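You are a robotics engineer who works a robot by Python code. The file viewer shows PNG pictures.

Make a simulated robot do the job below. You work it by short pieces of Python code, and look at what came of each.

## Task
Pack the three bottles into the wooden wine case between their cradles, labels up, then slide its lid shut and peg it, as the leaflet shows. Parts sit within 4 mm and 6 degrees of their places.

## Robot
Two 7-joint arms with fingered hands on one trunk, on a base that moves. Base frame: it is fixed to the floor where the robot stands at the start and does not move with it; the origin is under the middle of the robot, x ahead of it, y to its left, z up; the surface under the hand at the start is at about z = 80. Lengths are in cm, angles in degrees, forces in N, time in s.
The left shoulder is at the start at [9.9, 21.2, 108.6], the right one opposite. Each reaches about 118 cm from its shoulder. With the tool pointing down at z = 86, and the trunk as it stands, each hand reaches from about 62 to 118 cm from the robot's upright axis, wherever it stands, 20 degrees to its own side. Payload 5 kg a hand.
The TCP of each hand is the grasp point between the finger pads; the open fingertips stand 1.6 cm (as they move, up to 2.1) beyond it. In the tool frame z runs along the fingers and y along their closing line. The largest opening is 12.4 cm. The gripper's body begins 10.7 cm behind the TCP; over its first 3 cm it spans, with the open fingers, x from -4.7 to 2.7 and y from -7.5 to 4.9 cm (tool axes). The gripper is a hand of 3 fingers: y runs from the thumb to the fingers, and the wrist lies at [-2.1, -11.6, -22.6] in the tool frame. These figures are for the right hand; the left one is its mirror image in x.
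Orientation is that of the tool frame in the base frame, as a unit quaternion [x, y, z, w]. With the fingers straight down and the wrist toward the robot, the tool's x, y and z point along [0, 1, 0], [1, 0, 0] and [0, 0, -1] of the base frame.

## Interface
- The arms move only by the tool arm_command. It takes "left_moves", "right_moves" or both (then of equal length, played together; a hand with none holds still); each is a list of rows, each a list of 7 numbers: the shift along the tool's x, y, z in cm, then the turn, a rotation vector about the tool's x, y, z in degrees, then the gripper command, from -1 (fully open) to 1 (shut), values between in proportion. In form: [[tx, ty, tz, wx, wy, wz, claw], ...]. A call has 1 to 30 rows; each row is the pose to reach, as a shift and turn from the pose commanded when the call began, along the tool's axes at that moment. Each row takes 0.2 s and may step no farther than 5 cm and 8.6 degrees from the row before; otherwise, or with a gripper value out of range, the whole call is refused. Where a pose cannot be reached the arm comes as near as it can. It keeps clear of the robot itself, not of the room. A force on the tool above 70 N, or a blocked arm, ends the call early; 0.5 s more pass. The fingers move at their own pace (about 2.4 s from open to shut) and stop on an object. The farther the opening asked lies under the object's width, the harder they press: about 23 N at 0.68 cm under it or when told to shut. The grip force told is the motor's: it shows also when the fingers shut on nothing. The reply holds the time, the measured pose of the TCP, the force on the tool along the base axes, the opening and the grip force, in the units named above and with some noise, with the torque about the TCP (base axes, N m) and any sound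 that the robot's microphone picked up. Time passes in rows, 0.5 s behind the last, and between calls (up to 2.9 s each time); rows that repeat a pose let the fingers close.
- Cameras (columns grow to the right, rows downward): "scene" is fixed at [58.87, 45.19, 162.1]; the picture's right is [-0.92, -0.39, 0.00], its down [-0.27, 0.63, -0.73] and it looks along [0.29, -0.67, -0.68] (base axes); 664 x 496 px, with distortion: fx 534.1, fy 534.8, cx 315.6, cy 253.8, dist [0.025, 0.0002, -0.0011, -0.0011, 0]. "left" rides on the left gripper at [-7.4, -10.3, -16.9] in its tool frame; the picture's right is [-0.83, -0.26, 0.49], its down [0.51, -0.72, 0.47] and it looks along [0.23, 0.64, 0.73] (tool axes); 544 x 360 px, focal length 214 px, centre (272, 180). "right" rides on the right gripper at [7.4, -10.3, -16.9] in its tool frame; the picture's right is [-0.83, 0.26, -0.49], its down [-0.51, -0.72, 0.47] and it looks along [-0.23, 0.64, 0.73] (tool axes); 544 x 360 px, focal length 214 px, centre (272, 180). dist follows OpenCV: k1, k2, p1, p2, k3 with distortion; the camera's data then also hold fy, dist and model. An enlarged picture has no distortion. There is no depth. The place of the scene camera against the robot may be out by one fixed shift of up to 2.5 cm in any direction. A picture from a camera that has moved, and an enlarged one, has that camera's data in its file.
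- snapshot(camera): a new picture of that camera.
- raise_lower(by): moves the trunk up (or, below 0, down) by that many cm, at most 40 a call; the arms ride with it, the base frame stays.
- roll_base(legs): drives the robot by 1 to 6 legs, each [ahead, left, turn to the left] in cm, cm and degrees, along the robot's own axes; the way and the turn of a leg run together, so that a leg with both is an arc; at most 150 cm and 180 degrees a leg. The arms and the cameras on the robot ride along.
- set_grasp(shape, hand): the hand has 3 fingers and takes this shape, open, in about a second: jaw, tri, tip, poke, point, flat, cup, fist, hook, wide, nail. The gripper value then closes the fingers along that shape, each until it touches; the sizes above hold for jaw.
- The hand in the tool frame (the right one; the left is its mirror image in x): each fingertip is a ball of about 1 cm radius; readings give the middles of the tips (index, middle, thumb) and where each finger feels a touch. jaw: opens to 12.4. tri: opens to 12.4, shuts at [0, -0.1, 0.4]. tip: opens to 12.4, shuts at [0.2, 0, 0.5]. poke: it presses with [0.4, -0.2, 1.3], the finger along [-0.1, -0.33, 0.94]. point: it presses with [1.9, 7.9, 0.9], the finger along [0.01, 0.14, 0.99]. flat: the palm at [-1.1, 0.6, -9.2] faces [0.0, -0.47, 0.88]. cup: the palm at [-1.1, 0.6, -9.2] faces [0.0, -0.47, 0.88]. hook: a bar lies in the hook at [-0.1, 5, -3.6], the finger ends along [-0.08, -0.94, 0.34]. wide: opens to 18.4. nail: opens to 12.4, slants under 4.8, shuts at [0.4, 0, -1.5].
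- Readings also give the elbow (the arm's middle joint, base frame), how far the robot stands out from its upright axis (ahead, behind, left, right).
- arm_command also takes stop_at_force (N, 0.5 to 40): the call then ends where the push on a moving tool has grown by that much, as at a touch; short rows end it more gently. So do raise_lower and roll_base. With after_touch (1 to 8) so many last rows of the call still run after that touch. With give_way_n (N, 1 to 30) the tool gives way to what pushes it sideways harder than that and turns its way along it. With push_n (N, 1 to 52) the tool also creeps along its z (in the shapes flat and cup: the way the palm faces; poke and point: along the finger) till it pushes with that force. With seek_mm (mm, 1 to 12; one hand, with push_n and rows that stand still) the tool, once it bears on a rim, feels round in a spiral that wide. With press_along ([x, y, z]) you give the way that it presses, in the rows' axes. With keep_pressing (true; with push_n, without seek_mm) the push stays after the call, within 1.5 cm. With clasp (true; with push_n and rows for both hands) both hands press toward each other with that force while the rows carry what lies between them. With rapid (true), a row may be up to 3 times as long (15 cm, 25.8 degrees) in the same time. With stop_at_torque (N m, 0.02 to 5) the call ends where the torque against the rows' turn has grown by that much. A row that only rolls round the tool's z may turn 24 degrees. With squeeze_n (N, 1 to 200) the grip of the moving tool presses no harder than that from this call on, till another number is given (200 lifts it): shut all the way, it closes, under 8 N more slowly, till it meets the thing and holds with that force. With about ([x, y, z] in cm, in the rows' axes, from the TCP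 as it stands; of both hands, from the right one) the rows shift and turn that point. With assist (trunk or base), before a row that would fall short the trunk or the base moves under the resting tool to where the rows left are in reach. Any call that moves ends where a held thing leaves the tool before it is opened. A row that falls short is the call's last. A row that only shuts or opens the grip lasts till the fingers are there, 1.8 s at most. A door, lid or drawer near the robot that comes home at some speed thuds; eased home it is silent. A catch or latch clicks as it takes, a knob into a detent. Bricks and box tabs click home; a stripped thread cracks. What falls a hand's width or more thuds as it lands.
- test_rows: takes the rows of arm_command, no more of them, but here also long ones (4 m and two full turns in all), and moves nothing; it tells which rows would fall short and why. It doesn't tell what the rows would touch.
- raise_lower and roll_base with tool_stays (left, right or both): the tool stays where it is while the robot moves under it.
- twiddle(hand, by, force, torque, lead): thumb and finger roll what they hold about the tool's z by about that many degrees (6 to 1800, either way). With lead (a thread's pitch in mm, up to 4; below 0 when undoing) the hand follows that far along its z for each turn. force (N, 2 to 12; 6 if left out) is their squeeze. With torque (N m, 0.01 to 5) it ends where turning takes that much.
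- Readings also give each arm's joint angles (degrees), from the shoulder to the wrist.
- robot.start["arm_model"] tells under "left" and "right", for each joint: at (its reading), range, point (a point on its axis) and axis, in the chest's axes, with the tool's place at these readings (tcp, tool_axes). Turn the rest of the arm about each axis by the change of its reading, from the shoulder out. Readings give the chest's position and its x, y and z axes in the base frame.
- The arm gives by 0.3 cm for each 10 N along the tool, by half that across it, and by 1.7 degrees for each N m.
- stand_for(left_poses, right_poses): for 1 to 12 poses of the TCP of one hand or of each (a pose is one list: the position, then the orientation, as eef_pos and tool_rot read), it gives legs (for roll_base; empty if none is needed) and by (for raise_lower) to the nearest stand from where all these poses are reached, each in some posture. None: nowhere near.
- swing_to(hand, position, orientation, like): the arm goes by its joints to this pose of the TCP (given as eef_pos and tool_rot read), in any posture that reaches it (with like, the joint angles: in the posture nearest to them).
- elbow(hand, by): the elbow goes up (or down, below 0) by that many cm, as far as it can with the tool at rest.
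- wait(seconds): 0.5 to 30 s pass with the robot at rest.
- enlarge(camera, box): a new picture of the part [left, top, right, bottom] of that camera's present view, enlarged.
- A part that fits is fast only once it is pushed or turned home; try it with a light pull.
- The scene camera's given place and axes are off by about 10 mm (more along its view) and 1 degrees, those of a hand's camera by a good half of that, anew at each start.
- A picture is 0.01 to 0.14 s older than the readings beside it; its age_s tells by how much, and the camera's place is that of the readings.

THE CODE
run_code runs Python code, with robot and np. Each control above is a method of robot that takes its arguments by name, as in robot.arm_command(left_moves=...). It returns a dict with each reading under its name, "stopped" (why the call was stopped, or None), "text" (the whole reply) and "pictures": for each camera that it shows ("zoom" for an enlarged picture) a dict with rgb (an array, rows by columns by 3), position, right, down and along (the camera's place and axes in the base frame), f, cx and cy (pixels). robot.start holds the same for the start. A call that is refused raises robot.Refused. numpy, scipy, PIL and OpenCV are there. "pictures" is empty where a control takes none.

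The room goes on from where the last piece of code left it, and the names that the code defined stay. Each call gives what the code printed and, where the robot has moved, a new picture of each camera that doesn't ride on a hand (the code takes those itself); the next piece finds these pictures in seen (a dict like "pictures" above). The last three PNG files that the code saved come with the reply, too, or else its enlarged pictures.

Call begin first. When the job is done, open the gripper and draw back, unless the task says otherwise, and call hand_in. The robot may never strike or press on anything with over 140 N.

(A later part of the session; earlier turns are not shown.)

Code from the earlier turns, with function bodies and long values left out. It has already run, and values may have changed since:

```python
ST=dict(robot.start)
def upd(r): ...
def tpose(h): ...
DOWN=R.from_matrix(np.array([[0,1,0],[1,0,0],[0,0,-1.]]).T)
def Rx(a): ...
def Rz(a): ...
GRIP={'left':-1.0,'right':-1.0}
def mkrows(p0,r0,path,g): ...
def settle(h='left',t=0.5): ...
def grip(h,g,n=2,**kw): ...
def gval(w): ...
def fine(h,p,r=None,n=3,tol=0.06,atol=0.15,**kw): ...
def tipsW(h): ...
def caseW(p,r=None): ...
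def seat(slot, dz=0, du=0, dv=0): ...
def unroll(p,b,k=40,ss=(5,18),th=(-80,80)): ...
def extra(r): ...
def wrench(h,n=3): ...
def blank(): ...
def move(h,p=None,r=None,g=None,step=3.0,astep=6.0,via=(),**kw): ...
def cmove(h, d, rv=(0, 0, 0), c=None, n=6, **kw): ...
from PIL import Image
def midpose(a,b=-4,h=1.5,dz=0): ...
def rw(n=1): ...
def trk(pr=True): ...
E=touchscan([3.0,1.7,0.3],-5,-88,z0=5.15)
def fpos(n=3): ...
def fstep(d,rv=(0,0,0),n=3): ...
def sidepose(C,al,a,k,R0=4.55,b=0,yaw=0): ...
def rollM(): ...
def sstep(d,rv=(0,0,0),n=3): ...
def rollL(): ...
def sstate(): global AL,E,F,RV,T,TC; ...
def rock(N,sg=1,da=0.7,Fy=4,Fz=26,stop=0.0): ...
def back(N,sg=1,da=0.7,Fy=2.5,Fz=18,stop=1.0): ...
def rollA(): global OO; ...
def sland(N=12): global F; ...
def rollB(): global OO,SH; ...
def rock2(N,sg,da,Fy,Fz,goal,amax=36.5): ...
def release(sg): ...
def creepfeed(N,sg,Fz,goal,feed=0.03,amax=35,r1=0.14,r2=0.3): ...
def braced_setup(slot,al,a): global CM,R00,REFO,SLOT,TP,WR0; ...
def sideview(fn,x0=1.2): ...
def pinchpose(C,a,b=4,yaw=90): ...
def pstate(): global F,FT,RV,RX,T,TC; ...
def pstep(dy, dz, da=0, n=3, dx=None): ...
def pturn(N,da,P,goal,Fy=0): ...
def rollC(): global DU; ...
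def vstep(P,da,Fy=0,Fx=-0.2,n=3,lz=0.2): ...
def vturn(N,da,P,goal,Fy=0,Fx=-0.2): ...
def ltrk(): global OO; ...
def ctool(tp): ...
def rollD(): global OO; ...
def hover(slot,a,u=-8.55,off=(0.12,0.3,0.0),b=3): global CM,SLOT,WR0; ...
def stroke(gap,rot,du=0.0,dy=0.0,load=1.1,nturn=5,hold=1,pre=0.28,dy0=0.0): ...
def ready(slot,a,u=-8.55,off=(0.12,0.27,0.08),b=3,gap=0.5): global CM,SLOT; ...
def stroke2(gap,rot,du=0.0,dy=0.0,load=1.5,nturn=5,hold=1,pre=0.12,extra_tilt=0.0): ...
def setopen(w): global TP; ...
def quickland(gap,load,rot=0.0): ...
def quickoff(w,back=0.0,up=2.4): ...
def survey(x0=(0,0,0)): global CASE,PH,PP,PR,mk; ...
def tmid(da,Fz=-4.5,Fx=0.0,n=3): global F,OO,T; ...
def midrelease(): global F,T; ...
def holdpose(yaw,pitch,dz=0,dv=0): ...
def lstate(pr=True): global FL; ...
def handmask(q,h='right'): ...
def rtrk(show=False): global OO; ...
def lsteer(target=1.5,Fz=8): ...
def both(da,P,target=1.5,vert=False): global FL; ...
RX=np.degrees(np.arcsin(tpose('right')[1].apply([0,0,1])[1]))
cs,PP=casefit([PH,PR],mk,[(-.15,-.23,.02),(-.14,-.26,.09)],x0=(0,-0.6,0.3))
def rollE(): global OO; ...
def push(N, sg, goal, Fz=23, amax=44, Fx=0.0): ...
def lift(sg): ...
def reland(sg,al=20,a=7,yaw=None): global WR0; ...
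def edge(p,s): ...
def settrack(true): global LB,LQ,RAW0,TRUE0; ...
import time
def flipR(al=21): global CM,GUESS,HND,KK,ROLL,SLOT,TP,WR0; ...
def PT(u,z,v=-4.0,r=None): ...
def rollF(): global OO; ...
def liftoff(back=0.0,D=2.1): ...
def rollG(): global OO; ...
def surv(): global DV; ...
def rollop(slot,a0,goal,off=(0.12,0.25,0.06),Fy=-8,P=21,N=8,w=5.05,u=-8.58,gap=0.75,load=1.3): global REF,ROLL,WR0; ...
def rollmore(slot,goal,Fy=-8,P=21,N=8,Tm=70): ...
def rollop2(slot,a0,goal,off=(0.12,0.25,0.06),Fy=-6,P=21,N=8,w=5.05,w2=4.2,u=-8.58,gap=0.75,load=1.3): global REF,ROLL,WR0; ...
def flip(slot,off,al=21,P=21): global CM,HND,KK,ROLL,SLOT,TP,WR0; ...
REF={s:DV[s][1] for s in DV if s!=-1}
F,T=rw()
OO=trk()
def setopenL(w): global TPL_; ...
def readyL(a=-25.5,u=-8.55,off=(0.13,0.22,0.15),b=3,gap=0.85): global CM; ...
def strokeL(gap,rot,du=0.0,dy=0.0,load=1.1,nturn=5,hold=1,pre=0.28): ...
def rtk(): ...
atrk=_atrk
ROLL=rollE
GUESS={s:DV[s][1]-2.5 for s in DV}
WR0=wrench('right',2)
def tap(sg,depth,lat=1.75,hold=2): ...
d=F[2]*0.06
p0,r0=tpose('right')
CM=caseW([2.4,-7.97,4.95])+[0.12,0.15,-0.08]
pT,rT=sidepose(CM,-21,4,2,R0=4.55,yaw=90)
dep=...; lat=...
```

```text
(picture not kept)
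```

```python
p0,r0=tpose('right'); move('right',p0+[0,0.3,9],r0,step=2,stop_at_force=4)
move('right',[86,-18,101],Rz(90)*DOWN,stop_at_force=4)
upd(robot.set_grasp(shape='tip',hand='right')); GRIP['right']=-1; grip('right',-1,3); setopen(5.1)
move('left',[86,10,101],Rz(-90)*DOWN,via=[([85,22,104],Rz(-80)*DOWN)],stop_at_force=5); settle()
surv(); settrack(DV); ROLL=rollG
move('right',[74,-14,99],Rz(90)*DOWN,step=2,stop_at_force=4); setopen(5.0)
ready(-1,-26,u=-8.55,off=(0.12,0.15,0.06),gap=0.8); o0=atrk(); print()
stroke(0.8,10.0,du=0.6,dy=-0.2,load=1.4,nturn=5)
def rfeed(stop,N=7):
    global WR0,REF
    setopen(5.05); ready(-1,-26,u=-8.58,off=(0.12,0.18,0.06),gap=0.7); WR0=wrench('right',2); REF={}; rollG(); print(); REF={s:OO[s][1] for s in OO if s!=-1}; sh0=OO[1][1]-DV[1][1]
    p0,r0=tpose('right'); c=CM+[0,0,0.7]
    rows=mkrows(p0,r0,[(c+Rx(a).apply(p0-c)+[dx,dy,dz],Rx(a)*r0) for a,dx,dy,dz in ((0.25,0,0,-0.7),(1.1,0,-0.03,-1.4),(2.3,0,-0.06,-1.95),(3.6,0.1,-0.14,-2.0),(3.6,0.1,-0.14,-2.0))],GRIP['right'])
    r=upd(robot.arm_command(right_moves=rows)); extra(r); pstate()
    for i in range(N):
        if not RV-sh0>stop or abs(T)>72 or RX>-16: break
        pstep(-0.07,np.clip((FT[2]-19.5)*0.045,-.15,.12),1.1,n=2,dx=0.15 if i<3 else -0.1)
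    liftoff(-0.3,D=2.0)
rfeed(3.6); blank()
```

```text
right opening 11.6 grip 0.1 tips [[0.06, 7.07, 0.26], [-1.26, -0.38, -5.67], [-0.07, -7.15, 0.22]] 
right opening 6.17 grip 0.0 tips [[-0.02, 3.94, 0.52], [-1.35, -0.36, -5.59], [-0.02, -4.09, 0.32]] 
right opening 5.08 grip 0.1 tips [[-0.03, 3.53, 0.51], [-1.28, -0.41, -5.78], [0.0, -3.65, 0.26]] 
[ 0.06 -0.11 -0.04 -0.02 -0.04 -0.04 -0.04  0.    0.02 -0.    0.02  0.03  0.    0.01  0.03] [398, 406] med 0.15
[79.71 -3.83 79.9 ] [0.   0.   0.14]
  dia 1 [[0.17, -9.28, 2.31], [0.14, -10.81, 2.26]]
  slot  1 du 0.21 | dv body -0.13 neck -0.14 | dz body -0.06 neck -0.03 | roll -7.4 [79, 77] med 0.21
  dia 0 [[0.1, -6.75, 2.28], [0.06, -8.05, 2.3]]
  slot  0 du 0.06 | dv body 0.16 neck 0.27 | dz body 0.00 neck 0.02 | roll -10.4 [62, 79] med 0.23
  dia -1 [[0.18, 9.63, 2.19], [0.14, 7.79, 2.32]]
  slot -1 du 0.20 | dv body 0.15 neck 0.01 | dz body -0.11 neck -0.08 | roll 6.4 [77, 53] med 0.41
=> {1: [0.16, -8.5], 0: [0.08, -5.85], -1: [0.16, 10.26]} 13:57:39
{1: (np.float64(0.33102064220180516), np.float64(-4.8339630804873295)), 0: (np.float64(0.2417611983711847), np.float64(-2.162038303638708)), -1: (np.float64(0.3313042220936655), np.float64(13.411662539200277))}
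right opening 5.81 grip 0.0 tips [[-0.01, 3.9, 0.56], [-1.28, -0.41, -5.78], [-0.03, -4.07, 0.29]] 
right opening 4.85 grip 0.1 tips [[-0.01, 3.54, 0.49], [-1.28, -0.41, -5.78], [0.0, -3.58, 0.48]] 
touching [[-0.02, 2.92, 1.12], None, None]
[L u0.17 -9.5 | M u0.10 -7.4 | R u0.17 8.8] 
None None 4.77
[L u0.17 -8.9 | M u0.09 -6.5 | R u0.18 9.7] 
right opening 6.02 grip 0.0 tips [[0.02, 3.85, 0.53], [-1.28, -0.41, -5.78], [0.03, -3.98, 0.26]] 
right opening 4.74 grip 0.0 tips [[0.01, 3.43, 0.48], [-1.28, -0.41, -5.78], [-0.01, -3.67, 0.39]] 
[sh 0.0|L -7.2 M -5.7 R 11.1] 
[sh 1.3|L -7.6 M -5.3 R 7.9] 10704 Ft [-0.3 -3.9 18.1] T -41 rx -23.1 op 7.32 g5  i(83 r3.52 -0.6,0.6) t(-34 r3.71 0.6,0.5) ROLL 7.94
[sh 0.1|L -7.4 M -5.6 R 7.5] 10705 Ft [-0.8 -3.6 17.7] T -40 rx -22.3 op 7.32 g5  i(79 r3.67 -0.6,0.4) t(-32 r3.65 0.7,0.5) ROLL 7.46
[sh 0.0|L -7.4 M -5.6 R 7.3] 10706 Ft [-3.7 -2.3 20.1] T -53 rx -21.3 op 7.07 g6  i(80 r3.43 -0.6,0.6) t(-33 r3.64 0.6,0.5) ROLL 7.29
[sh -0.3|L -7.3 M -5.6 R 7.0] 10708 Ft [-4.1 -3.2 19.4] T -48 rx -19.9 op 6.93 g5  i(73 r3.52 -0.6,0.5) t(-34 r3.86 0.4,0.6) ROLL 7.04
[sh -0.3|L -7.3 M -5.6 R 6.9] 10710 Ft [-1.7 -1.4 20. ] T -54 rx -19.1 op 7.07 g5  i(74 r3.66 -0.4,0.4) t(-36 r3.79 0.5,0.6) ROLL 6.90
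[sh -0.3|L -7.3 M -5.6 R 6.5] 10711 Ft [-1.5 -0.4 20.4] T -59 rx -18.0 op 6.94 g5  i(73 r3.42 -0.6,0.5) t(-38 r3.65 0.5,0.7) ROLL 6.55
[sh -2.2|L -7.1 M -5.9 R 7.6] 10712 Ft [-0.8  1.  16.3] T -40 rx -16.1 op 7.30 g2  i(74 r3.58 -0.5,0.5) t(-38 r3.71 0.8,0.3) ROLL 7.65
[sh -2.2|L -7.1 M -5.8 R 8.1] 10714 Ft [ 0.3  4.2 18.1] T -81 rx -15.7 op 7.32 g1  i(73 r3.67 -0.6,0.4) t(-40 r3.72 0.6,0.5) ROLL 8.08
  >> stopped in row 4 (right hand): the held thing left the tool; the commanded pose is now the measured one
[None, None, [-0.07, -5.13, -0.51]] [L u0.20 -8.4 | M u0.11 -6.3 | R u0.22 10.3] 
at 10718 s; pictures: scene, z.png
```

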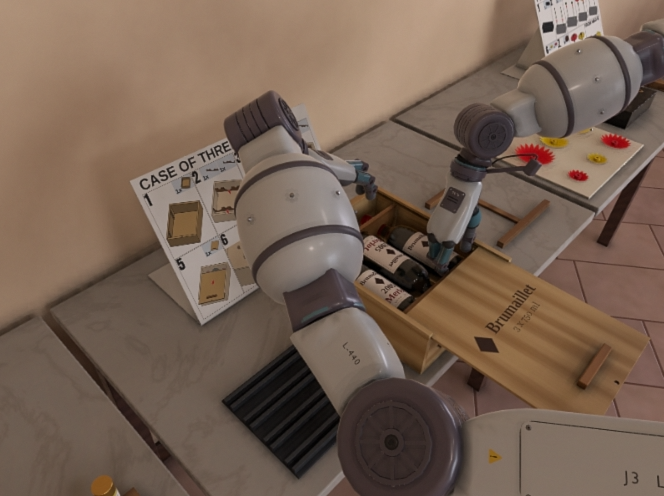

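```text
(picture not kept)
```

```python
cmove('right',[0,0.35,0.8],n=2); p0,r0=tpose('right'); move('right',p0+[0.2,0.3,7],r0,step=1.2,stop_at_force=4)
move('right',[86,-18,101],Rz(90)*DOWN,stop_at_force=4); settle(); surv()
move('left',[84,38,106],Rz(-60)*DOWN,via=[([85,22,104],Rz(-80)*DOWN)],stop_at_force=5)
upd(robot.set_grasp(shape='jaw',hand='right')); GRIP['right']=-1; grip('right',-1,4,squeeze_n=200); upd(robot.wait(seconds=0.5))
SLOT=-1; ROLL=rollE; KK=2; HND='right'; GUESS={s:DV[s][1]-2.5 for s in DV}
rollE(); RV0=OO[-1][1]; TP=np.array(ST['right_fingertips'],float); print()
CM=caseW([2.6,-7.97,4.95])+[0.12,0.15,0.0]
pT,rT=sidepose(CM,-25,4,2,R0=4.55,yaw=90)
move('right',pT+[0,0,10],rT,step=2,astep=6,stop_at_force=4); move('right',pT+[0,0,1.5],rT,step=1,stop_at_force=2); fine('right',pT+[0,0,0.7],rT); WR0=wrench('right',2); sstate()
d=np.array([0,-1.95,4.1-0.62])-E; d[0]=0
sstep(d,(1.0,0,0),n=3)
for i in range(26):
    if not RV>RV0-6.2 or abs(AL)>41 or abs(T)>60: break
    dz=np.clip((F[2]-(15 if T>-24 else 17.5))*0.055,-.3 if F[2]<12 else -0.06,.05)
    sstep([np.clip(F[0]*0.04,-.1,.1),(-0.09 if T>-26 else -0.05) if F[2]>11 else np.clip(F[1]*0.05,-.1,.1),dz],(-dz*1.7,0,0),n=2)
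d=F[2]*0.06; cmove('right',[0,F[1]*0.05+0.1,d+1.5],(-d*1.7,0,0),c=tipsW('right')[2],n=3); upd(robot.wait(seconds=0.8)); ROLL(); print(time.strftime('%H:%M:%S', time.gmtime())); blank()
```

```text
[ 0.03  0.15  0.    0.06 -0.   -0.01 -0.04  0.01  0.01  0.07  0.01 -0.05  0.05  0.03  0.08] [392, 404] med 0.14
[79.74 -3.68 79.9 ] [0.   0.   0.15]
  dia 1 [[0.18, -9.38, 2.3], [0.14, -10.96, 2.25]]
  slot  1 du 0.20 | dv body -0.09 neck -0.11 | dz body -0.05 neck -0.03 | roll -8.0 [79, 78] med 0.21
  dia 0 [[0.11, -8.13, 2.27], [0.06, -9.6, 2.27]]
  slot  0 du 0.05 | dv body 0.16 neck 0.26 | dz body -0.01 neck 0.02 | roll -11.7 [61, 79] med 0.24
  dia -1 [[0.2, 8.78, 2.19], [0.15, 6.96, 2.31]]
  slot -1 du 0.21 | dv body 0.17 neck 0.00 | dz body -0.11 neck -0.07 | roll 5.4 [78, 56] med 0.43
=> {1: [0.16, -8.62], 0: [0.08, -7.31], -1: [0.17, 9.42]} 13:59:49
right opening 11.8 grip 0.0 tips [[0.84, 7.11, 0.35], [-1.58, 7.12, 0.55], [-0.01, -7.25, 0.23]] 
[L u0.09 -10.6 | M u0.04 -10.5 | R u0.04 7.9] 
[L u0.09 -10.6 | M u0.03 -10.5 | R u0.05 7.9] 10758 [ 0. -0.  0.] T -1 E [-1.95  4.8 ] al -22 rx 4.2 op 14.37  ROLL 7.89
[L u0.08 -10.5 | M u0.03 -10.6 | R u0.05 4.3] 10759 [ 0.1 -0.6  5.5] T -8 E [-1.9   3.93] al -26 rx 4.4 op 14.43  c(al -27 r 3.64 d[0.2 0.7]) ROLL 4.26
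[L u0.08 -10.5 | M u0.02 -10.5 | R u0.05 4.3] 10761 [-0.  -1.3  8.8] T -11 E [-2.05  3.85] al -28 rx 4.5 op 14.43  c(al -28 r 3.59 d[0.3 0.7]) ROLL 4.33
[L u0.08 -10.4 | M u0.01 -10.5 | R u0.04 5.8] 10763 [-0.1 -4.3 13.9] T -5 E [-2.01  3.81] al -28 rx 4.5 op 14.20  c(al -31 r 3.53 d[0.2 0.8]) ROLL 5.84
[L u0.08 -10.4 | M u-0.01 -10.6 | R u0.04 4.9] 10766 [ 0.2 -3.7 13.3] T -10 E [-2.14  3.7 ] al -30 rx 4.9 op 14.10  c(al -32 r 3.51 d[0.2 0.7]) ROLL 4.91
[L u0.08 -10.3 | M u-0.03 -10.7 | R u0.04 4.1] 10768 [-0.1 -3.7 13.6] T -9 E [-2.12  3.77] al -29 rx 4.7 op 14.10  c(al -33 r 3.59 d[0.1 0.8]) ROLL 4.07
[L u0.08 -10.3 | M u-0.04 -10.7 | R u0.04 3.8] 10771 [ 0.4 -2.9 14.3] T -19 E [-2.15  3.74] al -30 rx 4.7 op 14.10  c(al -33 r 3.53 d[0.2 0.8]) ROLL 3.82
[L u0.08 -10.3 | M u-0.02 -10.8 | R u0.05 3.4] 10774 [ 0.1 -1.5 12.6] T -22 E [-2.36  3.73] al -32 rx 4.9 op 14.21  c(al -34 r 3.60 d[0.3 0.8]) ROLL 3.40
[L u0.08 -10.3 | M u-0.05 -10.7 | R u0.05 3.3] 10776 [ 0.2 -2.8 13.2] T -19 E [-2.36  3.62] al -33 rx 5.2 op 14.04  c(al -38 r 3.61 d[0.1 0.8]) ROLL 3.33
[L u0.08 -10.3 | M u-0.05 -10.9 | R u0.04 2.7] 10779 [ 0.6 -1.7 14. ] T -22 E [-2.5  3.6] al -35 rx 5.2 op 14.13  c(al -36 r 3.52 d[0.3 0.8]) ROLL 2.71
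[L u0.07 -8.8 | R u0.08 -9.4] 10782 [ 0.1 -3.2  6.1] T -1 E [-2.47  2.9 ] al -40 rx 5.9 op 14.09  c(al -42 r 3.40 d[0.1 0.4]) ROLL -9.42
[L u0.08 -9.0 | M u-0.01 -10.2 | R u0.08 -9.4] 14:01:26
at 10784 s; pictures: scene, z.png
```

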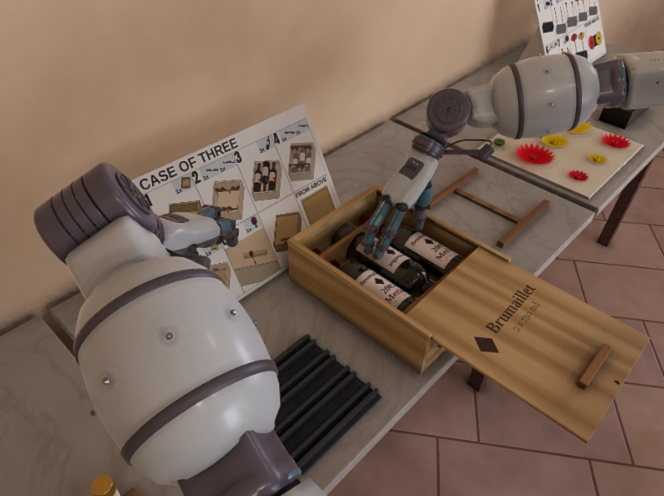

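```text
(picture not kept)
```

```python
p0,r0=tpose('right'); move('right',p0+[0,0.3,10],r0,step=2,stop_at_force=4)
move('right',[81,-14,105],Rz(-90)*DOWN,via=[([80,-12,104],Rz(90)*DOWN),([80,-16,104],Rz(45)*DOWN),([80,-16,104],Rz(0)*DOWN),([80,-16,104],Rz(-45)*DOWN)],astep=8,stop_at_force=5)
rollE(); print(); TP=np.array(ST['right_fingertips'],float)
CM=caseW([1.8,-7.97,4.95])+[0.2,0.1,0.12]
pT,rT=sidepose(CM,21,7,2,R0=4.55,yaw=-90)
move('right',pT+[0,0,10],rT,step=2,astep=6,stop_at_force=4); move('right',pT+[0,0,1.5],rT,step=1,stop_at_force=2)
ex=0.0
for i in range(16):
    rv=OO[-1][1]
    if rv>-2.6: break
    dep=np.interp(rv,[-9.5,-8,-7,-6,-4.5,-3],[0.85,0.75,0.64,0.54,0.43,0.33])+ex
    fine('right',pT+[0,0,0.7],rT,n=1); print('%.2f'%dep,end=' '); tap(-1,dep,lat=1.63+0.25*dep,hold=2)
    if -1 not in OO: break
    if OO[-1][1]-rv<0.2: ex+=0.04
blank()
```

```text
[L u0.08 -9.0 | M u0.04 -10.2 | R u0.08 -9.3] 
0.84 [L u0.08 -9.0 | M u0.04 -10.3 | R u0.08 -7.8] 
0.72 [L u0.08 -9.0 | M u0.04 -10.3 | R u0.08 -7.7] 
0.76 [L u0.08 -9.0 | M u0.04 -10.3 | R u0.08 -7.7] 
0.79 [L u0.08 -9.0 | M u0.04 -10.3 | R u0.08 -7.7] 
0.83 [L u0.08 -9.0 | M u0.04 -10.4 | R u0.07 -7.7] 
0.88 [L u0.08 -9.0 | M u0.04 -10.3 | R u0.07 -7.5] 
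0.90 [L u0.08 -9.0 | M u0.04 -10.4 | R u0.07 -7.5] 
0.94 [L u0.08 -9.0 | M u0.04 -10.4 | R u0.06 -7.2] 
0.91 [L u0.08 -9.0 | M u0.04 -10.4 | R u0.06 -7.3] 
0.95 [L u0.08 -9.0 | M u0.04 -10.3 | R u0.06 -7.3] 
0.99 [L u0.08 -9.0 | M u0.04 -10.4 | R u0.06 -7.3] 
1.03 [L u0.08 -9.0 | M u0.04 -10.4 | R u0.06 -7.3] 
1.08 [L u0.08 -9.0 | M u0.04 -10.4 | R u0.06 -7.3] 
1.12 [L u0.08 -9.0 | M u0.04 -10.3 | R u0.06 -7.3] 
1.15 [L u0.07 -8.6 | M u0.04 -10.0 | R u0.00 9.4] 
at 10870 s; pictures: scene, z.png
```

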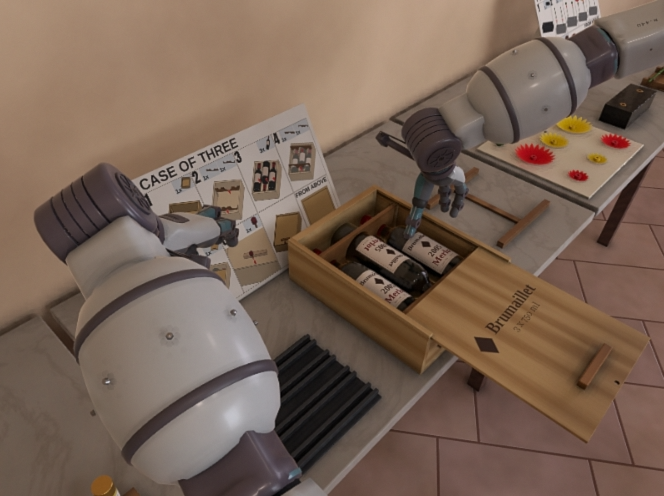

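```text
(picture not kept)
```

```python
p0,r0=tpose('right'); move('right',p0+[0,-0.3,10],r0,step=2,stop_at_force=4)
move('right',[86,-18,101],Rz(90)*DOWN,via=[([80,-16,104],Rz(-45)*DOWN),([80,-16,104],Rz(0)*DOWN),([80,-16,104],Rz(45)*DOWN)],astep=8,stop_at_force=5)
upd(robot.set_grasp(shape='tip',hand='right')); GRIP['right']=-1; grip('right',-1,3); setopen(5.1)
move('left',[86,10,101],Rz(-90)*DOWN,via=[([85,22,104],Rz(-80)*DOWN)],stop_at_force=5); settle()
surv(); settrack(DV); ROLL=rollG
move('right',[74,-14,99],Rz(90)*DOWN,step=2,stop_at_force=4); setopen(5.0)
ready(-1,-26,u=-8.55,off=(0.12,0.2,0.06),gap=0.8); o0=atrk(); print()
stroke(0.8,10.0,du=0.75,dy=-0.2,load=1.4,nturn=5)
def rfeed(N=5):
    global WR0,REF
    setopen(5.05); ready(-1,-26,u=-8.58,off=(0.12,0.2,0.06),gap=0.7); WR0=wrench('right',2); REF={}; rollG(); print(); REF={s:OO[s][1] for s in OO if s!=-1}; R0_=OO[-1][1]
    p0,r0=tpose('right'); c=CM+[0,0,0.7]
    rows=mkrows(p0,r0,[(c+Rx(a).apply(p0-c)+[dx,dy,dz],Rx(a)*r0) for a,dx,dy,dz in ((0.25,0,0,-0.7),(1.1,0,-0.03,-1.4),(2.3,0,-0.06,-1.95),(3.6,0.15,-0.14,-2.05),(4.8,0.3,-0.22,-2.1),(4.8,0.3,-0.22,-2.1))],GRIP['right'])
    r=upd(robot.arm_command(right_moves=rows)); extra(r); pstate(); ok=False
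    for i in range(N):
        if not RV>R0_-6.0: ok=True; break
        if abs(T)>68 or RX>-17.6: break
        pstep(-0.07,np.clip((FT[2]-19.5)*0.045,-.15,.12),1.1,n=2,dx=0.15 if i<2 else 0.0)
    ok=ok or not RV>R0_-6.0
    p0,r0=tpose('right'); K=[(-0.3,[0,0.3*f,2.0*f]) for f in (0.4,0.8,1.3,1.7)]
    r=upd(robot.arm_command(right_moves=mkrows(p0,r0,[(CM+Rx(a).apply(p0-CM)+np.array(d),Rx(a)*r0) for a,d in K],GRIP['right']))); cmove('right',[0,0.2,0.5],n=1); upd(robot.wait(seconds=1.0)); print(ST['right_touch']); rollG(); print(); return ok
for k in range(2):
    if rfeed(): break
blank()
```

```text
right opening 11.06 grip 0.0 tips [[0.02, 7.1, 0.24], [-1.3, -0.53, -5.62], [-0.08, -7.39, 0.17]] 
right opening 5.98 grip 0.0 tips [[0.01, 3.88, 0.55], [-1.19, -0.52, -5.68], [0.04, -4.12, 0.26]] 
right opening 5.19 grip 0.0 tips [[-0.03, 3.52, 0.48], [-1.24, -0.41, -5.58], [-0.01, -3.73, 0.24]] 
[-0.02 -0.04  0.    0.03  0.01 -0.03 -0.08 -0.04  0.05 -0.03  0.08  0.05  0.11  0.04  0.11] [393, 399] med 0.15
[79.72 -3.72 79.9 ] [0.   0.   0.15]
  dia 1 [[0.19, -8.67, 2.26], [0.14, -10.36, 2.29]]
  slot  1 du 0.21 | dv body -0.12 neck -0.13 | dz body -0.03 neck -0.02 | roll -7.4 [79, 77] med 0.23
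  dia 0 [[0.12, -8.82, 2.22], [0.08, -10.54, 2.3]]
  slot  0 du 0.07 | dv body 0.19 neck 0.29 | dz body -0.03 neck 0.02 | roll -13.2 [59, 81] med 0.25
  dia -1 [[0.15, 9.39, 2.19], [0.1, 7.8, 2.35]]
  slot -1 du 0.16 | dv body 0.18 neck 0.03 | dz body -0.11 neck -0.07 | roll 5.9 [78, 56] med 0.42
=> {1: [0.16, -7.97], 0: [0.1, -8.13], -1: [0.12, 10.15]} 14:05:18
{1: (np.float64(0.3174435825105473), np.float64(-5.691780089872645)), 0: (np.float64(0.24728862973764798), np.float64(-5.664358406550948)), -1: (np.float64(0.2745864232743571), np.float64(11.548295618231778))}
right opening 5.79 grip 0.2 tips [[0.02, 3.94, 0.49], [-1.24, -0.41, -5.58], [0.06, -3.93, 0.35]] 
right opening 4.58 grip 0.1 tips [[-0.03, 3.37, 0.56], [-1.34, -0.49, -5.67], [-0.05, -3.57, 0.45]] 
[L u0.16 -7.9 | M u0.10 -8.0 | R u0.12 10.2] 
None None 4.83
[L u0.14 -7.8 | M u0.07 -7.6 | R u0.11 10.8] 
right opening 5.94 grip 0.1 tips [[-0.03, 4.0, 0.51], [-1.34, -0.43, -5.73], [0.0, -4.12, 0.27]] 
right opening 5.09 grip 0.1 tips [[0.0, 3.36, 0.54], [-1.3, -0.42, -5.59], [-0.01, -3.64, 0.4]] 
[sh 0.0|L -6.9 M -6.9 R 11.0] 
[sh -0.7|L -7.0 M -6.8 R 7.4] 10939 Ft [-3.  -3.8 21. ] T -56 rx -22.2 op 7.06 g6  i(79 r3.62 -0.5,0.4) t(-35 r3.70 0.5,0.5) ROLL 7.37
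[sh 0.3|L -7.0 M -6.8 R 7.2] 10941 Ft [-3.5 -3.5 19.1] T -41 rx -20.8 op 7.12 g5  i(76 r3.52 -0.7,0.4) t(-33 r3.71 0.5,0.6) ROLL 7.22
[sh 0.7|L -7.1 M -6.7 R 7.4] 10942 Ft [-4.4 -2.7 19.9] T -50 rx -19.6 op 7.07 g5  i(75 r3.46 -0.6,0.5) t(-35 r3.87 0.4,0.6) ROLL 7.36
[sh 0.1|L -7.0 M -6.9 R 6.9] 10944 Ft [-4.3 -2.5 19.6] T -48 rx -18.4 op 7.01 g5  i(74 r3.59 -0.6,0.5) t(-35 r3.57 0.6,0.6) ROLL 6.86
[sh -0.0|L -6.9 M -6.9 R 6.6] 10946 Ft [-4.4 -1.  19.8] T -51 rx -17.7 op 6.97 g5  i(70 r3.66 -0.6,0.4) t(-35 r3.69 0.5,0.6) ROLL 6.63
[sh -0.2|L -6.9 M -6.9 R 6.3] 10947 Ft [-3.1 -0.9 19. ] T -58 rx -16.5 op 6.80 g5  i(68 r3.54 -0.6,0.5) t(-37 r3.71 0.4,0.6) ROLL 6.32
None
[sh 1.8|L -7.4 M -6.4 R 11.0] 
right opening 5.89 grip 0.1 tips [[0.07, 3.97, 0.55], [-1.3, -0.37, -5.64], [-0.03, -4.1, 0.4]] 
right opening 5.01 grip 0.1 tips [[0.15, 3.48, 0.53], [-1.29, -0.4, -5.6], [0.02, -3.64, 0.32]] 
[sh 0.0|L -5.6 M -4.7 R 12.8] 
[sh -4.7|L -4.9 M -5.4 R 7.9] 10961 Ft [-2.6 -3.3 21.9] T -53 rx -22.1 op 7.40 g4  i(79 r3.59 -0.7,0.5) t(-35 r3.71 0.6,0.6) ROLL 7.94
[sh -2.8|L -5.2 M -5.1 R 8.1] 10962 Ft [-3.8 -3.5 18.9] T -47 rx -20.9 op 7.08 g5  i(76 r3.56 -0.6,0.5) t(-33 r3.81 0.5,0.6) ROLL 8.14
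[sh -3.4|L -5.0 M -5.2 R 7.7] 10964 Ft [-4.1 -2.3 19.6] T -41 rx -20.0 op 7.11 g4  i(76 r3.64 -0.5,0.5) t(-35 r3.66 0.6,0.7) ROLL 7.75
[sh -3.5|L -5.0 M -5.2 R 7.6] 10965 Ft [-4.1 -2.2 20.7] T -50 rx -18.9 op 7.11 g2  i(76 r3.41 -0.6,0.6) t(-38 r3.85 0.5,0.6) ROLL 7.59
[sh -3.0|L -5.4 M -4.9 R 8.3] 10967 Ft [-0.9 -1.1 12.1] T -8 rx -16.7 op 7.05 g2  i(75 r3.48 -0.5,0.3) t(-42 r3.72 0.4,0.3) ROLL 8.31
None
[sh -3.7|L -5.3 M -4.9 R 12.1] 
at 10971 s; pictures: scene, z.png
```

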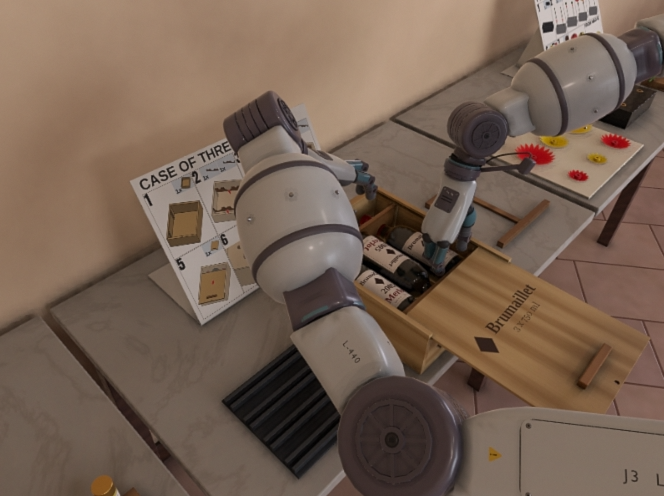

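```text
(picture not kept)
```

```python
for k in range(2):
    if rfeed(4): break
blank()
```

```text
right opening 5.84 grip 0.1 tips [[0.03, 3.96, 0.53], [-1.27, -0.54, -5.67], [0.06, -4.15, 0.35]] 
right opening 5.14 grip 0.1 tips [[-0.02, 3.5, 0.46], [-1.27, -0.54, -5.67], [0.04, -3.64, 0.37]] 
[sh 0.0|L -9.0 M -8.7 R 8.4] 
[sh 2.1|L -9.4 M -8.4 R 1.7] 10981 Ft [-2.  -4.5 20. ] T -29 rx -21.5 op 7.33 g4  i(79 r3.48 -0.6,0.4) t(-37 r3.81 0.5,0.5) ROLL 1.67
None
[sh 0.8|L -9.0 M -8.7 R 4.3] 
at 10985 s; pictures: scene, z.png
```

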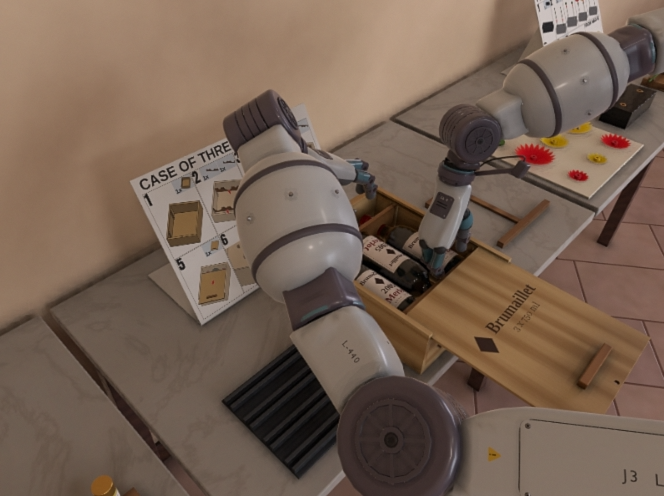

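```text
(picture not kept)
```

```python
p0,r0=tpose('right'); move('right',p0+[0.2,0.3,6.5],r0,step=1.5,stop_at_force=4)
move('right',[86,-18,101],Rz(90)*DOWN,stop_at_force=4); settle(); surv()
move('left',[84,38,106],Rz(-60)*DOWN,via=[([85,22,104],Rz(-80)*DOWN)],stop_at_force=5)
grip('right',gval(7.8),5,squeeze_n=200); upd(robot.wait(seconds=0.5)); OO=trk(); M_0=OO[0][1]-DV[0][1]; print('zero',M_0)
CM=caseW([8.1,0.15,4.95])+[0.12,0.05,-0.08]
move('right',*midpose(9,-9,1.2,dz=9),step=1.5,astep=6,stop_at_force=3); WR0=wrench('right',1)
move('right',*midpose(9,-9,4.0),step=0.8,stop_at_force=2); fine('right',*midpose(9,-9,3.5),n=2); WR0=wrench('right',2)
p,r=midpose(9,-9,1.35); res=move('right',p,r,step=0.5,stop_at_force=2); print(ST['right_touch'])
grip('right',1,5,squeeze_n=30); F,T=rw()
cmove('right',np.clip(F*[0.04,0.05,0.03],-.2,.2)+[0,0,0.22],n=3); F,T=rw(); OO=trk(); G=M_0+2.5
for i in range(12):
    tmid(min(2.0,max(0.4,(G-OO[0][1])*0.75)),Fx=0.0)
    if abs(T)>45 or ST['right_touch'][1] is not None or (0 in OO and OO[0][1]>G-0.4): break
G=M_0-0.2
for i in range(4):
    tmid(-min(1.1,max(0.4,(OO[0][1]-G)*0.5)),Fx=0.0,Fz=0.5)
    if OO[0][1]<G+0.3 and F[2]>-2: break
grip('right',gval(7.8),3,squeeze_n=200); trk(); print(ST['right_touch'],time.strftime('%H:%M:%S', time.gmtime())); blank()
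```

```text
[-0.07 -0.03  0.08  0.02 -0.06  0.   -0.03  0.01  0.02  0.02  0.02  0.08  0.05  0.02  0.07] [394, 403] med 0.15
[79.65 -3.75 79.9 ] [0.   0.   0.24]
  dia 1 [[0.18, -9.85, 2.33], [0.14, -11.28, 2.24]]
  slot  1 du 0.21 | dv body -0.11 neck -0.09 | dz body -0.09 neck -0.02 | roll -8.0 [80, 77] med 0.24
  dia 0 [[0.14, -9.7, 2.26], [0.08, -11.38, 2.27]]
  slot  0 du 0.08 | dv body 0.18 neck 0.18 | dz body -0.01 neck 0.05 | roll -13.1 [62, 79] med 0.23
  dia -1 [[0.29, 3.31, 2.19], [0.23, 1.9, 2.33]]
  slot -1 du 0.28 | dv body 0.22 neck 0.08 | dz body -0.06 neck -0.09 | roll -0.7 [76, 56] med 0.33
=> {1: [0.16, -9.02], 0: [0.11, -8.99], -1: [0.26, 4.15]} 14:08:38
right opening 7.8 grip 0.0 tips [[0.03, 4.79, 0.48], [-1.15, -0.36, -5.71], [-0.06, -4.97, 0.38]] 
  L -10.7 u0.47 |M -12.0 u0.44 |R 2.0 u0.54
zero -2.9715570738090626
  >> stopped in row 6 (right hand): the force on the tool changed by as much as was asked; the commanded pose now lies on the row's line, as far along as the tool got
STOPPED: stopped in row 6 (right hand): the force on the tool changed by as much as was asked; the commanded pose now lies on the row's line, as far along as the tool got
  off by [-0.03 -0.12  0.74] 0.4
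[None, None, [0.45, -5.98, 0.6]]
right opening 5.85 grip 4.8 tips [[0.01, 3.93, 0.51], [-1.31, -0.35, -6.31], [0.01, -3.81, 0.32]] 
   F [-0.3  0.6  2.5] T about axis -0.1 p [87.56 -3.88 87.29] rx 8.9 open 5.85 5.2 [[-0.03, 3.3, 0.78], None, [0.02, -3.13, 0.65]]
   F [-0.2  1.1 -0.7] T about axis -2.5 p [87.58 -3.88 87.36] rx 8.8 open 5.74 5.2 [[0.11, 3.2, 0.86], None, [-0.01, -3.06, 0.61]]
  L -10.6 u0.47 |M -12.0 u0.43 |R 3.7 u0.47
11032 [-0.1 -0.5  0.2] T -4 rx 6.9  L -10.6 u0.47 |M -10.6 u0.43 |R 3.8 u0.48
11034 [0.2 0.2 0.3] T 4 rx 5.0  L -10.6 u0.47 |M -9.9 u0.43 |R 3.8 u0.48
11036 [-0.4  0.5 -0.5] T 0 rx 2.7  L -10.6 u0.47 |M -10.6 u0.43 |R 3.8 u0.48
11037 [ 0.3 -0.6  2.8] T -6 rx 1.0  L -10.6 u0.47 |M -11.4 u0.43 |R 3.8 u0.47
11039 [0.1 0.5 3.1] T -3 rx -1.1  L -10.6 u0.47 |M -11.4 u0.43 |R 3.8 u0.48
11040 [-0.2  0.7  1.5] T -4 rx -2.9  L -10.6 u0.47 |M -11.9 u0.43 |R 3.8 u0.48
11042 [0.3 1.7 2.7] T 1 rx -4.8  L -10.7 u0.47 |M -11.9 u0.43 |R 3.8 u0.47
11044 [0.8 1.2 3.5] T 5 rx -6.8  L -10.6 u0.46 |M -11.2 u0.42 |R 3.8 u0.47
11046 [-0.2  2.4  3.3] T -1 rx -9.0  L -10.7 u0.47 |M -12.0 u0.43 |R 3.8 u0.47
11047 [0.6 2.7 3.9] T -6 rx -10.7  L -10.7 u0.47 |M -11.9 u0.42 |R 3.8 u0.47
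11049 [0.6 2.7 2.9] T 1 rx -13.0  L -10.8 u0.47 |M -12.0 u0.43 |R 3.8 u0.47
11050 [1.1 3.  3.5] T -11 rx -14.8  L -10.8 u0.47 |M -12.1 u0.42 |R 3.7 u0.47
11052 [-0.4  1.6  2.1] T -7 rx -14.8  L -10.8 u0.47 |M -12.1 u0.43 |R 3.8 u0.47
right opening 7.72 grip 0.2 tips [[0.01, 4.79, 0.46], [-1.28, -0.44, -5.78], [-0.06, -5.01, 0.44]] 
  L -10.8 u0.47 |M -12.0 u0.43 |R 3.7 u0.47
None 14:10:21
at 11055 s; pictures: scene, z.png
```

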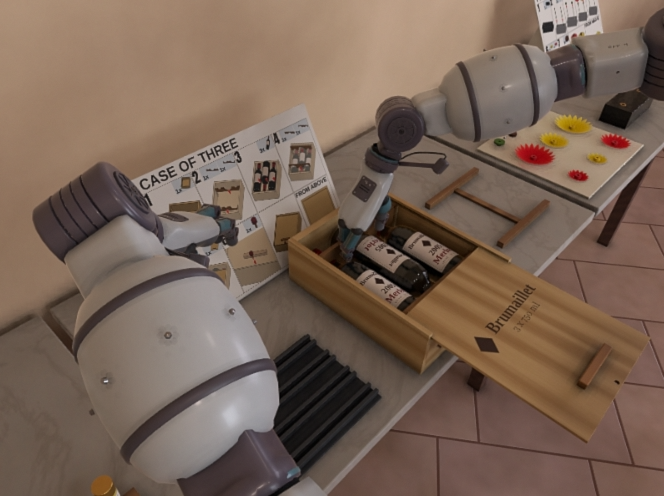

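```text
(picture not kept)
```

```python
cmove('right',[0,0,2.5],n=3); grip('right',gval(7.25),3,squeeze_n=200)
CM=caseW([8.35,0.15,4.95])+[0.12,0.12,-0.08]
move('right',*midpose(8,-9,4.0),step=0.8,astep=6,stop_at_force=3); fine('right',*midpose(8,-9,3.3),n=2); WR0=wrench('right',2)
p,r=midpose(8,-9,1.3); res=move('right',p,r,step=0.5,stop_at_force=5); print(ST['right_touch'],(tpose('right')[0]-p).round(2))
grip('right',1,5,squeeze_n=30); F,T=rw(); assert ST['right_grip_force']>15
cmove('right',np.clip(F*[0.04,0.05,0.03],-.2,.2)+[0,0,0.22],n=3); F,T=rw(); OO=trk(); G=M_0+2.5
for i in range(12):
    tmid(min(2.0,max(0.4,(G-OO[0][1])*0.75)),Fx=0.0)
    if abs(T)>45 or ST['right_touch'][1] is not None or (0 in OO and OO[0][1]>G-0.4): break
G=M_0-0.2
for i in range(4):
    tmid(-min(1.1,max(0.4,(OO[0][1]-G)*0.5)),Fx=0.0,Fz=0.5)
    if OO[0][1]<G+0.3 and F[2]>-2: break
grip('right',gval(7.4),3,squeeze_n=200); trk(); print(ST['right_touch']); blank()
```

```text
right opening 7.2 grip 0.0 tips [[0.04, 4.5, 0.48], [-1.2, -0.42, -5.65], [-0.04, -4.65, 0.42]] 
None [-0.13 -0.11  0.12]
right opening 5.99 grip 23.4 tips [[0.01, 3.97, 0.52], [-1.25, -0.38, -7.03], [0.01, -4.17, 0.43]] 
   F [ 0.2 -0.7  1. ] T about axis -5.4 p [87.8  -3.73 86.61] rx 7.6 open 5.99 23.2 [[0.08, 3.32, 0.64], None, [0.02, -3.49, 0.61]]
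   F [-0.5  0.1 -4. ] T about axis -7.4 p [87.83 -3.72 86.65] rx 7.6 open 5.96 23.2 [[-0.04, 3.32, 0.63], None, [0.14, -3.49, 0.74]]
  L -10.8 u0.47 |M -12.2 u0.43 |R 3.9 u0.47
11068 [-1.2  0.4 -5.3] T 6 rx 6.2  L -10.8 u0.47 |M -10.7 u0.43 |R 3.9 u0.48
11070 [-1.1  0.7 -2.2] T 4 rx 4.2  L -10.8 u0.47 |M -7.9 u0.43 |R 3.9 u0.48
11071 [ 0.7 -0.3 -2.7] T 11 rx 2.3  L -10.8 u0.47 |M -6.5 u0.41 |R 3.9 u0.47
11073 [-0.4  0.  -2.5] T 8 rx 0.4  L -10.8 u0.47 |M -4.8 u0.38 |R 3.9 u0.47
11074 [ 0.6  0.2 -4.7] T 4 rx -1.9  L -10.8 u0.46 |M -2.7 u0.36 |R 3.9 u0.47
11076 [-0.8  0.3 -5.1] T 1 rx -3.4  L -10.8 u0.47 |M -1.2 u0.37 |R 4.0 u0.47
11078 [ 0.  -0.6 -4.6] T 1 rx -3.8  L -10.8 u0.46 |M -0.5 u0.37 |R 4.0 u0.47
11079 [ 0.  -0.3 -2.5] T -1 rx -2.6  L -10.8 u0.47 |M -2.7 u0.37 |R 4.0 u0.47
11082 [ 1.2 -0.8  0.7] T -4 rx -2.9  L -10.6 u0.46 |M -1.6 u0.33 |R 4.1 u0.47
11083 [ 0.  -0.8  2.2] T 1 rx -1.7  L -10.5 u0.46 |M -3.1 u0.32 |R 4.3 u0.47
right opening 7.51 grip 0.1 tips [[0.04, 4.65, 0.47], [-1.35, -0.42, -5.72], [-0.04, -4.88, 0.39]] 
  L -10.6 u0.47 |M -5.4 u0.32 |R 4.3 u0.46
None
at 11085 s; pictures: scene, z.png
```

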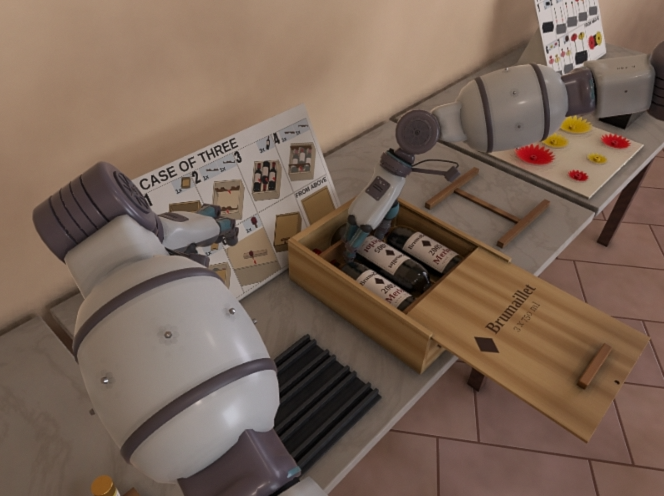

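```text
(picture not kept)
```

```python
p0,r0=tpose('right'); move('right',p0+[-0.3,0.05,2.5],r0,step=0.8,stop_at_force=3); move('right',p0+[-1,0,9],r0,step=1.5,stop_at_force=2)
move('right',[86,-18,101],Rz(90)*DOWN,stop_at_force=4); setopen(5.1)
move('left',[86,10,101],Rz(-90)*DOWN,via=[([85,22,104],Rz(-80)*DOWN)],stop_at_force=5); settle(); surv(); settrack(DV)
move('right',[74,-14,99],Rz(90)*DOWN,step=2,stop_at_force=4); setopen(5.1)
ready(-1,-25,u=-8.55,off=(0.12,0.25,0.08),gap=0.75); print((tipsW('right')-CM).round(2)[[0,2]]); atrk(); print()
rot=float(np.clip(DV[-1][1]-3.25-0.5+2.7,2.5,7.5)); print('rot',rot)
stroke(0.75,rot,du=-0.15,dy=-0.18,load=1.35,nturn=5); upd(robot.wait(seconds=1.5)); atrk(); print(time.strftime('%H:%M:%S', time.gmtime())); blank()
```

```text
right opening 5.99 grip 0.1 tips [[0.02, 3.94, 0.49], [-1.35, -0.42, -5.72], [0.0, -4.15, 0.27]] 
right opening 4.95 grip 0.0 tips [[-0.01, 3.53, 0.52], [-1.35, -0.42, -5.72], [-0.03, -3.63, 0.33]] 
[ 0.09  0.02 -0.05 -0.05  0.01 -0.06 -0.04 -0.01 -0.03 -0.11  0.08  0.08  0.11  0.03  0.08] [393, 402] med 0.15
[79.74 -3.72 79.9 ] [0.   0.   0.19]
  dia 1 [[0.17, -9.74, 2.31], [0.13, -11.19, 2.24]]
  slot  1 du 0.20 | dv body -0.12 neck -0.08 | dz body -0.09 neck -0.02 | roll -8.0 [80, 78] med 0.20
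  dia 0 [[0.01, -3.67, 2.29], [-0.02, -4.82, 2.25]]
  slot  0 du -0.03 | dv body 0.25 neck 0.20 | dz body 0.04 neck 0.05 | roll -7.4 [65, 78] med 0.26
  dia -1 [[0.21, 5.52, 2.21], [0.17, 4.09, 2.32]]
  slot -1 du 0.22 | dv body 0.18 neck 0.10 | dz body -0.08 neck -0.07 | roll 1.8 [76, 54] med 0.33
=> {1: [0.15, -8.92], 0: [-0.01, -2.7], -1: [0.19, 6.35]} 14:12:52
{1: (np.float64(0.2761026263202684), np.float64(-5.6820378455237925)), 0: (np.float64(0.10066390633927114), np.float64(0.4302812204617242)), -1: (np.float64(0.306359521028007), np.float64(9.254868359220403))}
right opening 6.01 grip 0.0 tips [[-0.05, 4.03, 0.52], [-1.28, -0.43, -5.6], [0.08, -4.09, 0.28]] 
right opening 5.19 grip 0.2 tips [[0.1, 3.38, 0.51], [-1.37, -0.44, -5.74], [0.04, -3.75, 0.3]] 
[[ 0.02  4.16  1.52]
 [ 0.1  -2.23  4.7 ]]
[L u0.19 -9.4 | M u0.04 -3.0 | R u0.23 6.1] 
rot 5.303754952300235
None None 4.97
[L u0.19 -8.8 | M u0.05 -3.8 | R u0.25 -0.3] 
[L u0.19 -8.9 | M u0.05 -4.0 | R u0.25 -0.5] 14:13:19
at 11138 s; pictures: scene, z.png
```

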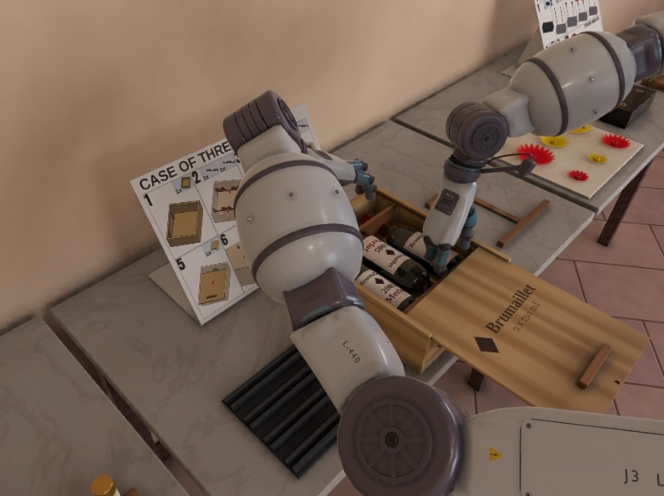

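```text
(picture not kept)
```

```python
p0,r0=tpose('right'); move('right',p0+[0.2,0.3,7],r0,step=1.5,stop_at_force=3)
setopen(5.0); ready(1,25.5,u=-8.55,off=(0.12,0.25,0.08),gap=1.3); print((tipsW('right')-CM).round(2)[[0,2]])
stroke(1.3,-10.6,du=-0.05,dy=0.2,load=1.55,nturn=6)
p0,r0=tpose('right'); move('right',p0+[0.2,-0.3,7],r0,step=1.5,stop_at_force=3)
move('right',[86,-18,101],Rz(90)*DOWN,stop_at_force=4); settle(); surv(); blank()
```

```text
right opening 5.81 grip 0.1 tips [[-0.01, 3.94, 0.5], [-1.3, -0.4, -5.68], [0.03, -4.05, 0.36]] 
right opening 5.1 grip 0.0 tips [[0.13, 3.54, 0.53], [-1.31, -0.39, -5.58], [-0.01, -3.57, 0.34]] 
[[-0.06  2.12  5.47]
 [ 0.13 -4.38  2.6 ]]
None None 4.55
[L u0.22 2.5 | M u0.05 -3.7 | R u0.24 0.2] 
[-0.05  0.05 -0.03 -0.01 -0.06 -0.06 -0.02  0.   -0.02  0.    0.04  0.05  0.12  0.01  0.15] [388, 393] med 0.15
[79.69 -3.67 79.9 ] [0.   0.   0.17]
  dia 1 [[0.19, 2.15, 2.3], [0.15, 1.0, 2.32]]
  slot  1 du 0.23 | dv body 0.00 neck -0.16 | dz body -0.08 neck 0.05 | roll 3.0 [57, 73] med 0.24
  dia 0 [[0.03, -4.94, 2.26], [-0.01, -6.24, 2.28]]
  slot  0 du -0.02 | dv body 0.20 neck 0.32 | dz body 0.02 neck 0.03 | roll -9.1 [64, 80] med 0.27
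  dia -1 [[0.22, -1.66, 2.21], [0.17, -3.05, 2.33]]
  slot -1 du 0.22 | dv body 0.19 neck 0.05 | dz body -0.04 neck -0.09 | roll -5.2 [73, 54] med 0.28
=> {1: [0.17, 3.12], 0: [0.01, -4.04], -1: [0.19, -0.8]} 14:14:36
at 11176 s; pictures: scene, z.png
```

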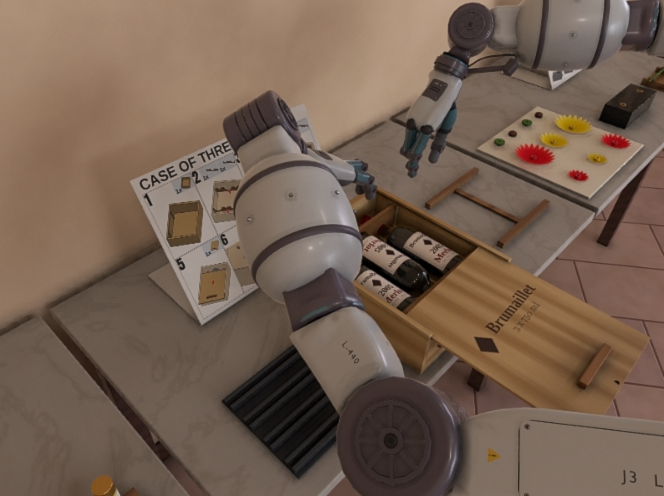

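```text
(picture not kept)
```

```python
ims=[];E_=[]
for k,p in enumerate(PP):
    im,S_,T_=unroll(p,seat(0),ss=(9,15),th=(-85,85)); ims.append(np.clip(im*1.3,0,255).astype('uint8'))
    g=np.median(im.astype('float32').mean(-1),0); th=85-np.arange(len(g))*170/(len(g)-1); d=np.convolve(g,[1,1,1,0,-1,-1,-1],'same')
    m=(th<-45)&(th>-75) if k==0 else (th>40)&(th<72); i=np.argmax(np.where(m,np.abs(d),0)); a,b,c=np.abs(d[i-1:i+2]); E_.append(th[i]-0.5*(a-c)/(a-2*b+c)*170/(len(g)-1))
print('edges',np.round(E_,1),'centre',np.mean(E_).round(2),'dia',DV[0][1]-1.55)
Image.fromarray(np.hstack(ims)).save('a.png')
```

```text
edges [-54.   65.2] centre 5.6 dia -5.59054635846555
at 11176 s; pictures: a.png
```

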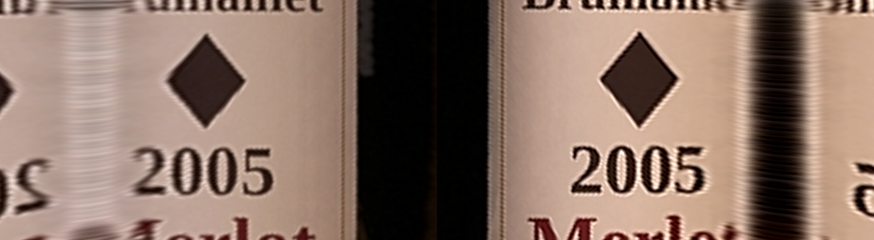

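```python
move('left',[84,38,106],Rz(-60)*DOWN,via=[([85,22,104],Rz(-80)*DOWN)],stop_at_force=5)
grip('right',gval(8.2),2,squeeze_n=200); grip('right',gval(7.25),3); OO=trk(); M_0=OO[0][1]-DV[0][1]; print('zero',M_0)
CM=caseW([8.25,0.15,4.95])+[0.08,0.08,-0.08]
move('right',*midpose(5,-9,1.2,dz=9),step=1.5,astep=6,stop_at_force=3)
move('right',*midpose(5,-9,4.0),step=0.8,stop_at_force=2); fine('right',*midpose(5,-9,3.3),n=2); WR0=wrench('right',2)
p,r=midpose(5,-9,1.3); res=move('right',p,r,step=0.5,stop_at_force=5); print(ST['right_touch'],(tpose('right')[0]-p).round(2))
grip('right',1,5,squeeze_n=30); F,T=rw()
if ST['right_grip_force']>15:
    cmove('right',np.clip(F*[0.04,0.05,0.03],-.2,.2)+[0,0,0.22],n=2); F,T=rw(); OO=trk(); G=M_0+2.4
    for i in range(8):
        tmid(min(2.2,max(0.4,(G-OO[0][1])*0.75)),Fx=0.0,n=2)
        if abs(T)>45 or ST['right_touch'][1] is not None or (0 in OO and OO[0][1]>G-0.5): break
    tmid(0.0,Fz=0.3,n=2)
grip('right',gval(7.4),3,squeeze_n=200); trk(); print(ST['right_touch']); blank()
```

```text
right opening 8.09 grip 0.1 tips [[-0.02, 4.97, 0.55], [-1.32, -0.43, -5.61], [0.02, -5.14, 0.31]] 
right opening 7.14 grip 0.0 tips [[-0.03, 4.59, 0.48], [-1.32, -0.43, -5.61], [0.02, -4.57, 0.43]] 
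  L 0.2 u0.44 |M -8.1 u0.29 |R -4.3 u0.44
zero -4.075597646912848
[None, None, [0.08, -3.87, 0.76]] [0.01 0.3  0.08]
right opening 5.99 grip 23.0 tips [[0.07, 3.6, 0.5], [-1.33, -0.39, -6.98], [-0.04, -4.59, 0.31]] 
   F [ 0.1 -1.9  1.4] T about axis 0.3 p [87.95 -3.23 86.62] rx 5.3 open 5.99 22.6 [[0.0, 3.13, 0.59], None, [-0.06, -3.88, 0.68]]
   F [-1.2  0.2 -4. ] T about axis 2.1 p [87.95 -3.39 86.65] rx 5.3 open 5.98 22.9 [[0.09, 3.09, 0.6], None, [0.19, -3.87, 0.69]]
  L 1.5 u0.45 |M -9.5 u0.32 |R -6.0 u0.45
11211 [ 0.7  0.8 -0.7] T 9 rx 3.2  L 1.8 u0.45 |M -7.9 u0.29 |R -7.3 u0.44
11214 [-0.6  1.  -4.2] T 8 rx 1.0  L 2.3 u0.45 |M -4.7 u0.28 |R -8.2 u0.44
11215 [-0.2  1.  -4.7] T 0 rx -1.0  L 2.8 u0.44 |M -3.2 u0.29 |R -9.1 u0.43
11217 [ 0.1 -0.4 -2.5] T 5 rx -2.5  L 3.5 u0.44 |M -1.6 u0.26 |R -9.8 u0.43
11219 [ 1.5  1.2 -1.4] T 1 rx -2.6  L 4.0 u0.44 |M -2.5 u0.22 |R -10.0 u0.42
right opening 7.35 grip 0.1 tips [[-0.08, 4.66, 0.48], [-1.29, -0.44, -5.7], [0.03, -4.75, 0.42]] 
  L 4.0 u0.44 |M -4.2 u0.22 |R -10.1 u0.43
None
at 11221 s; pictures: scene, z.png
```

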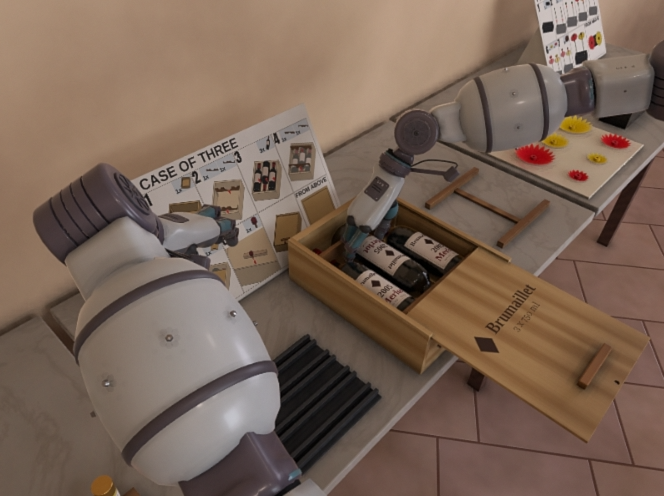

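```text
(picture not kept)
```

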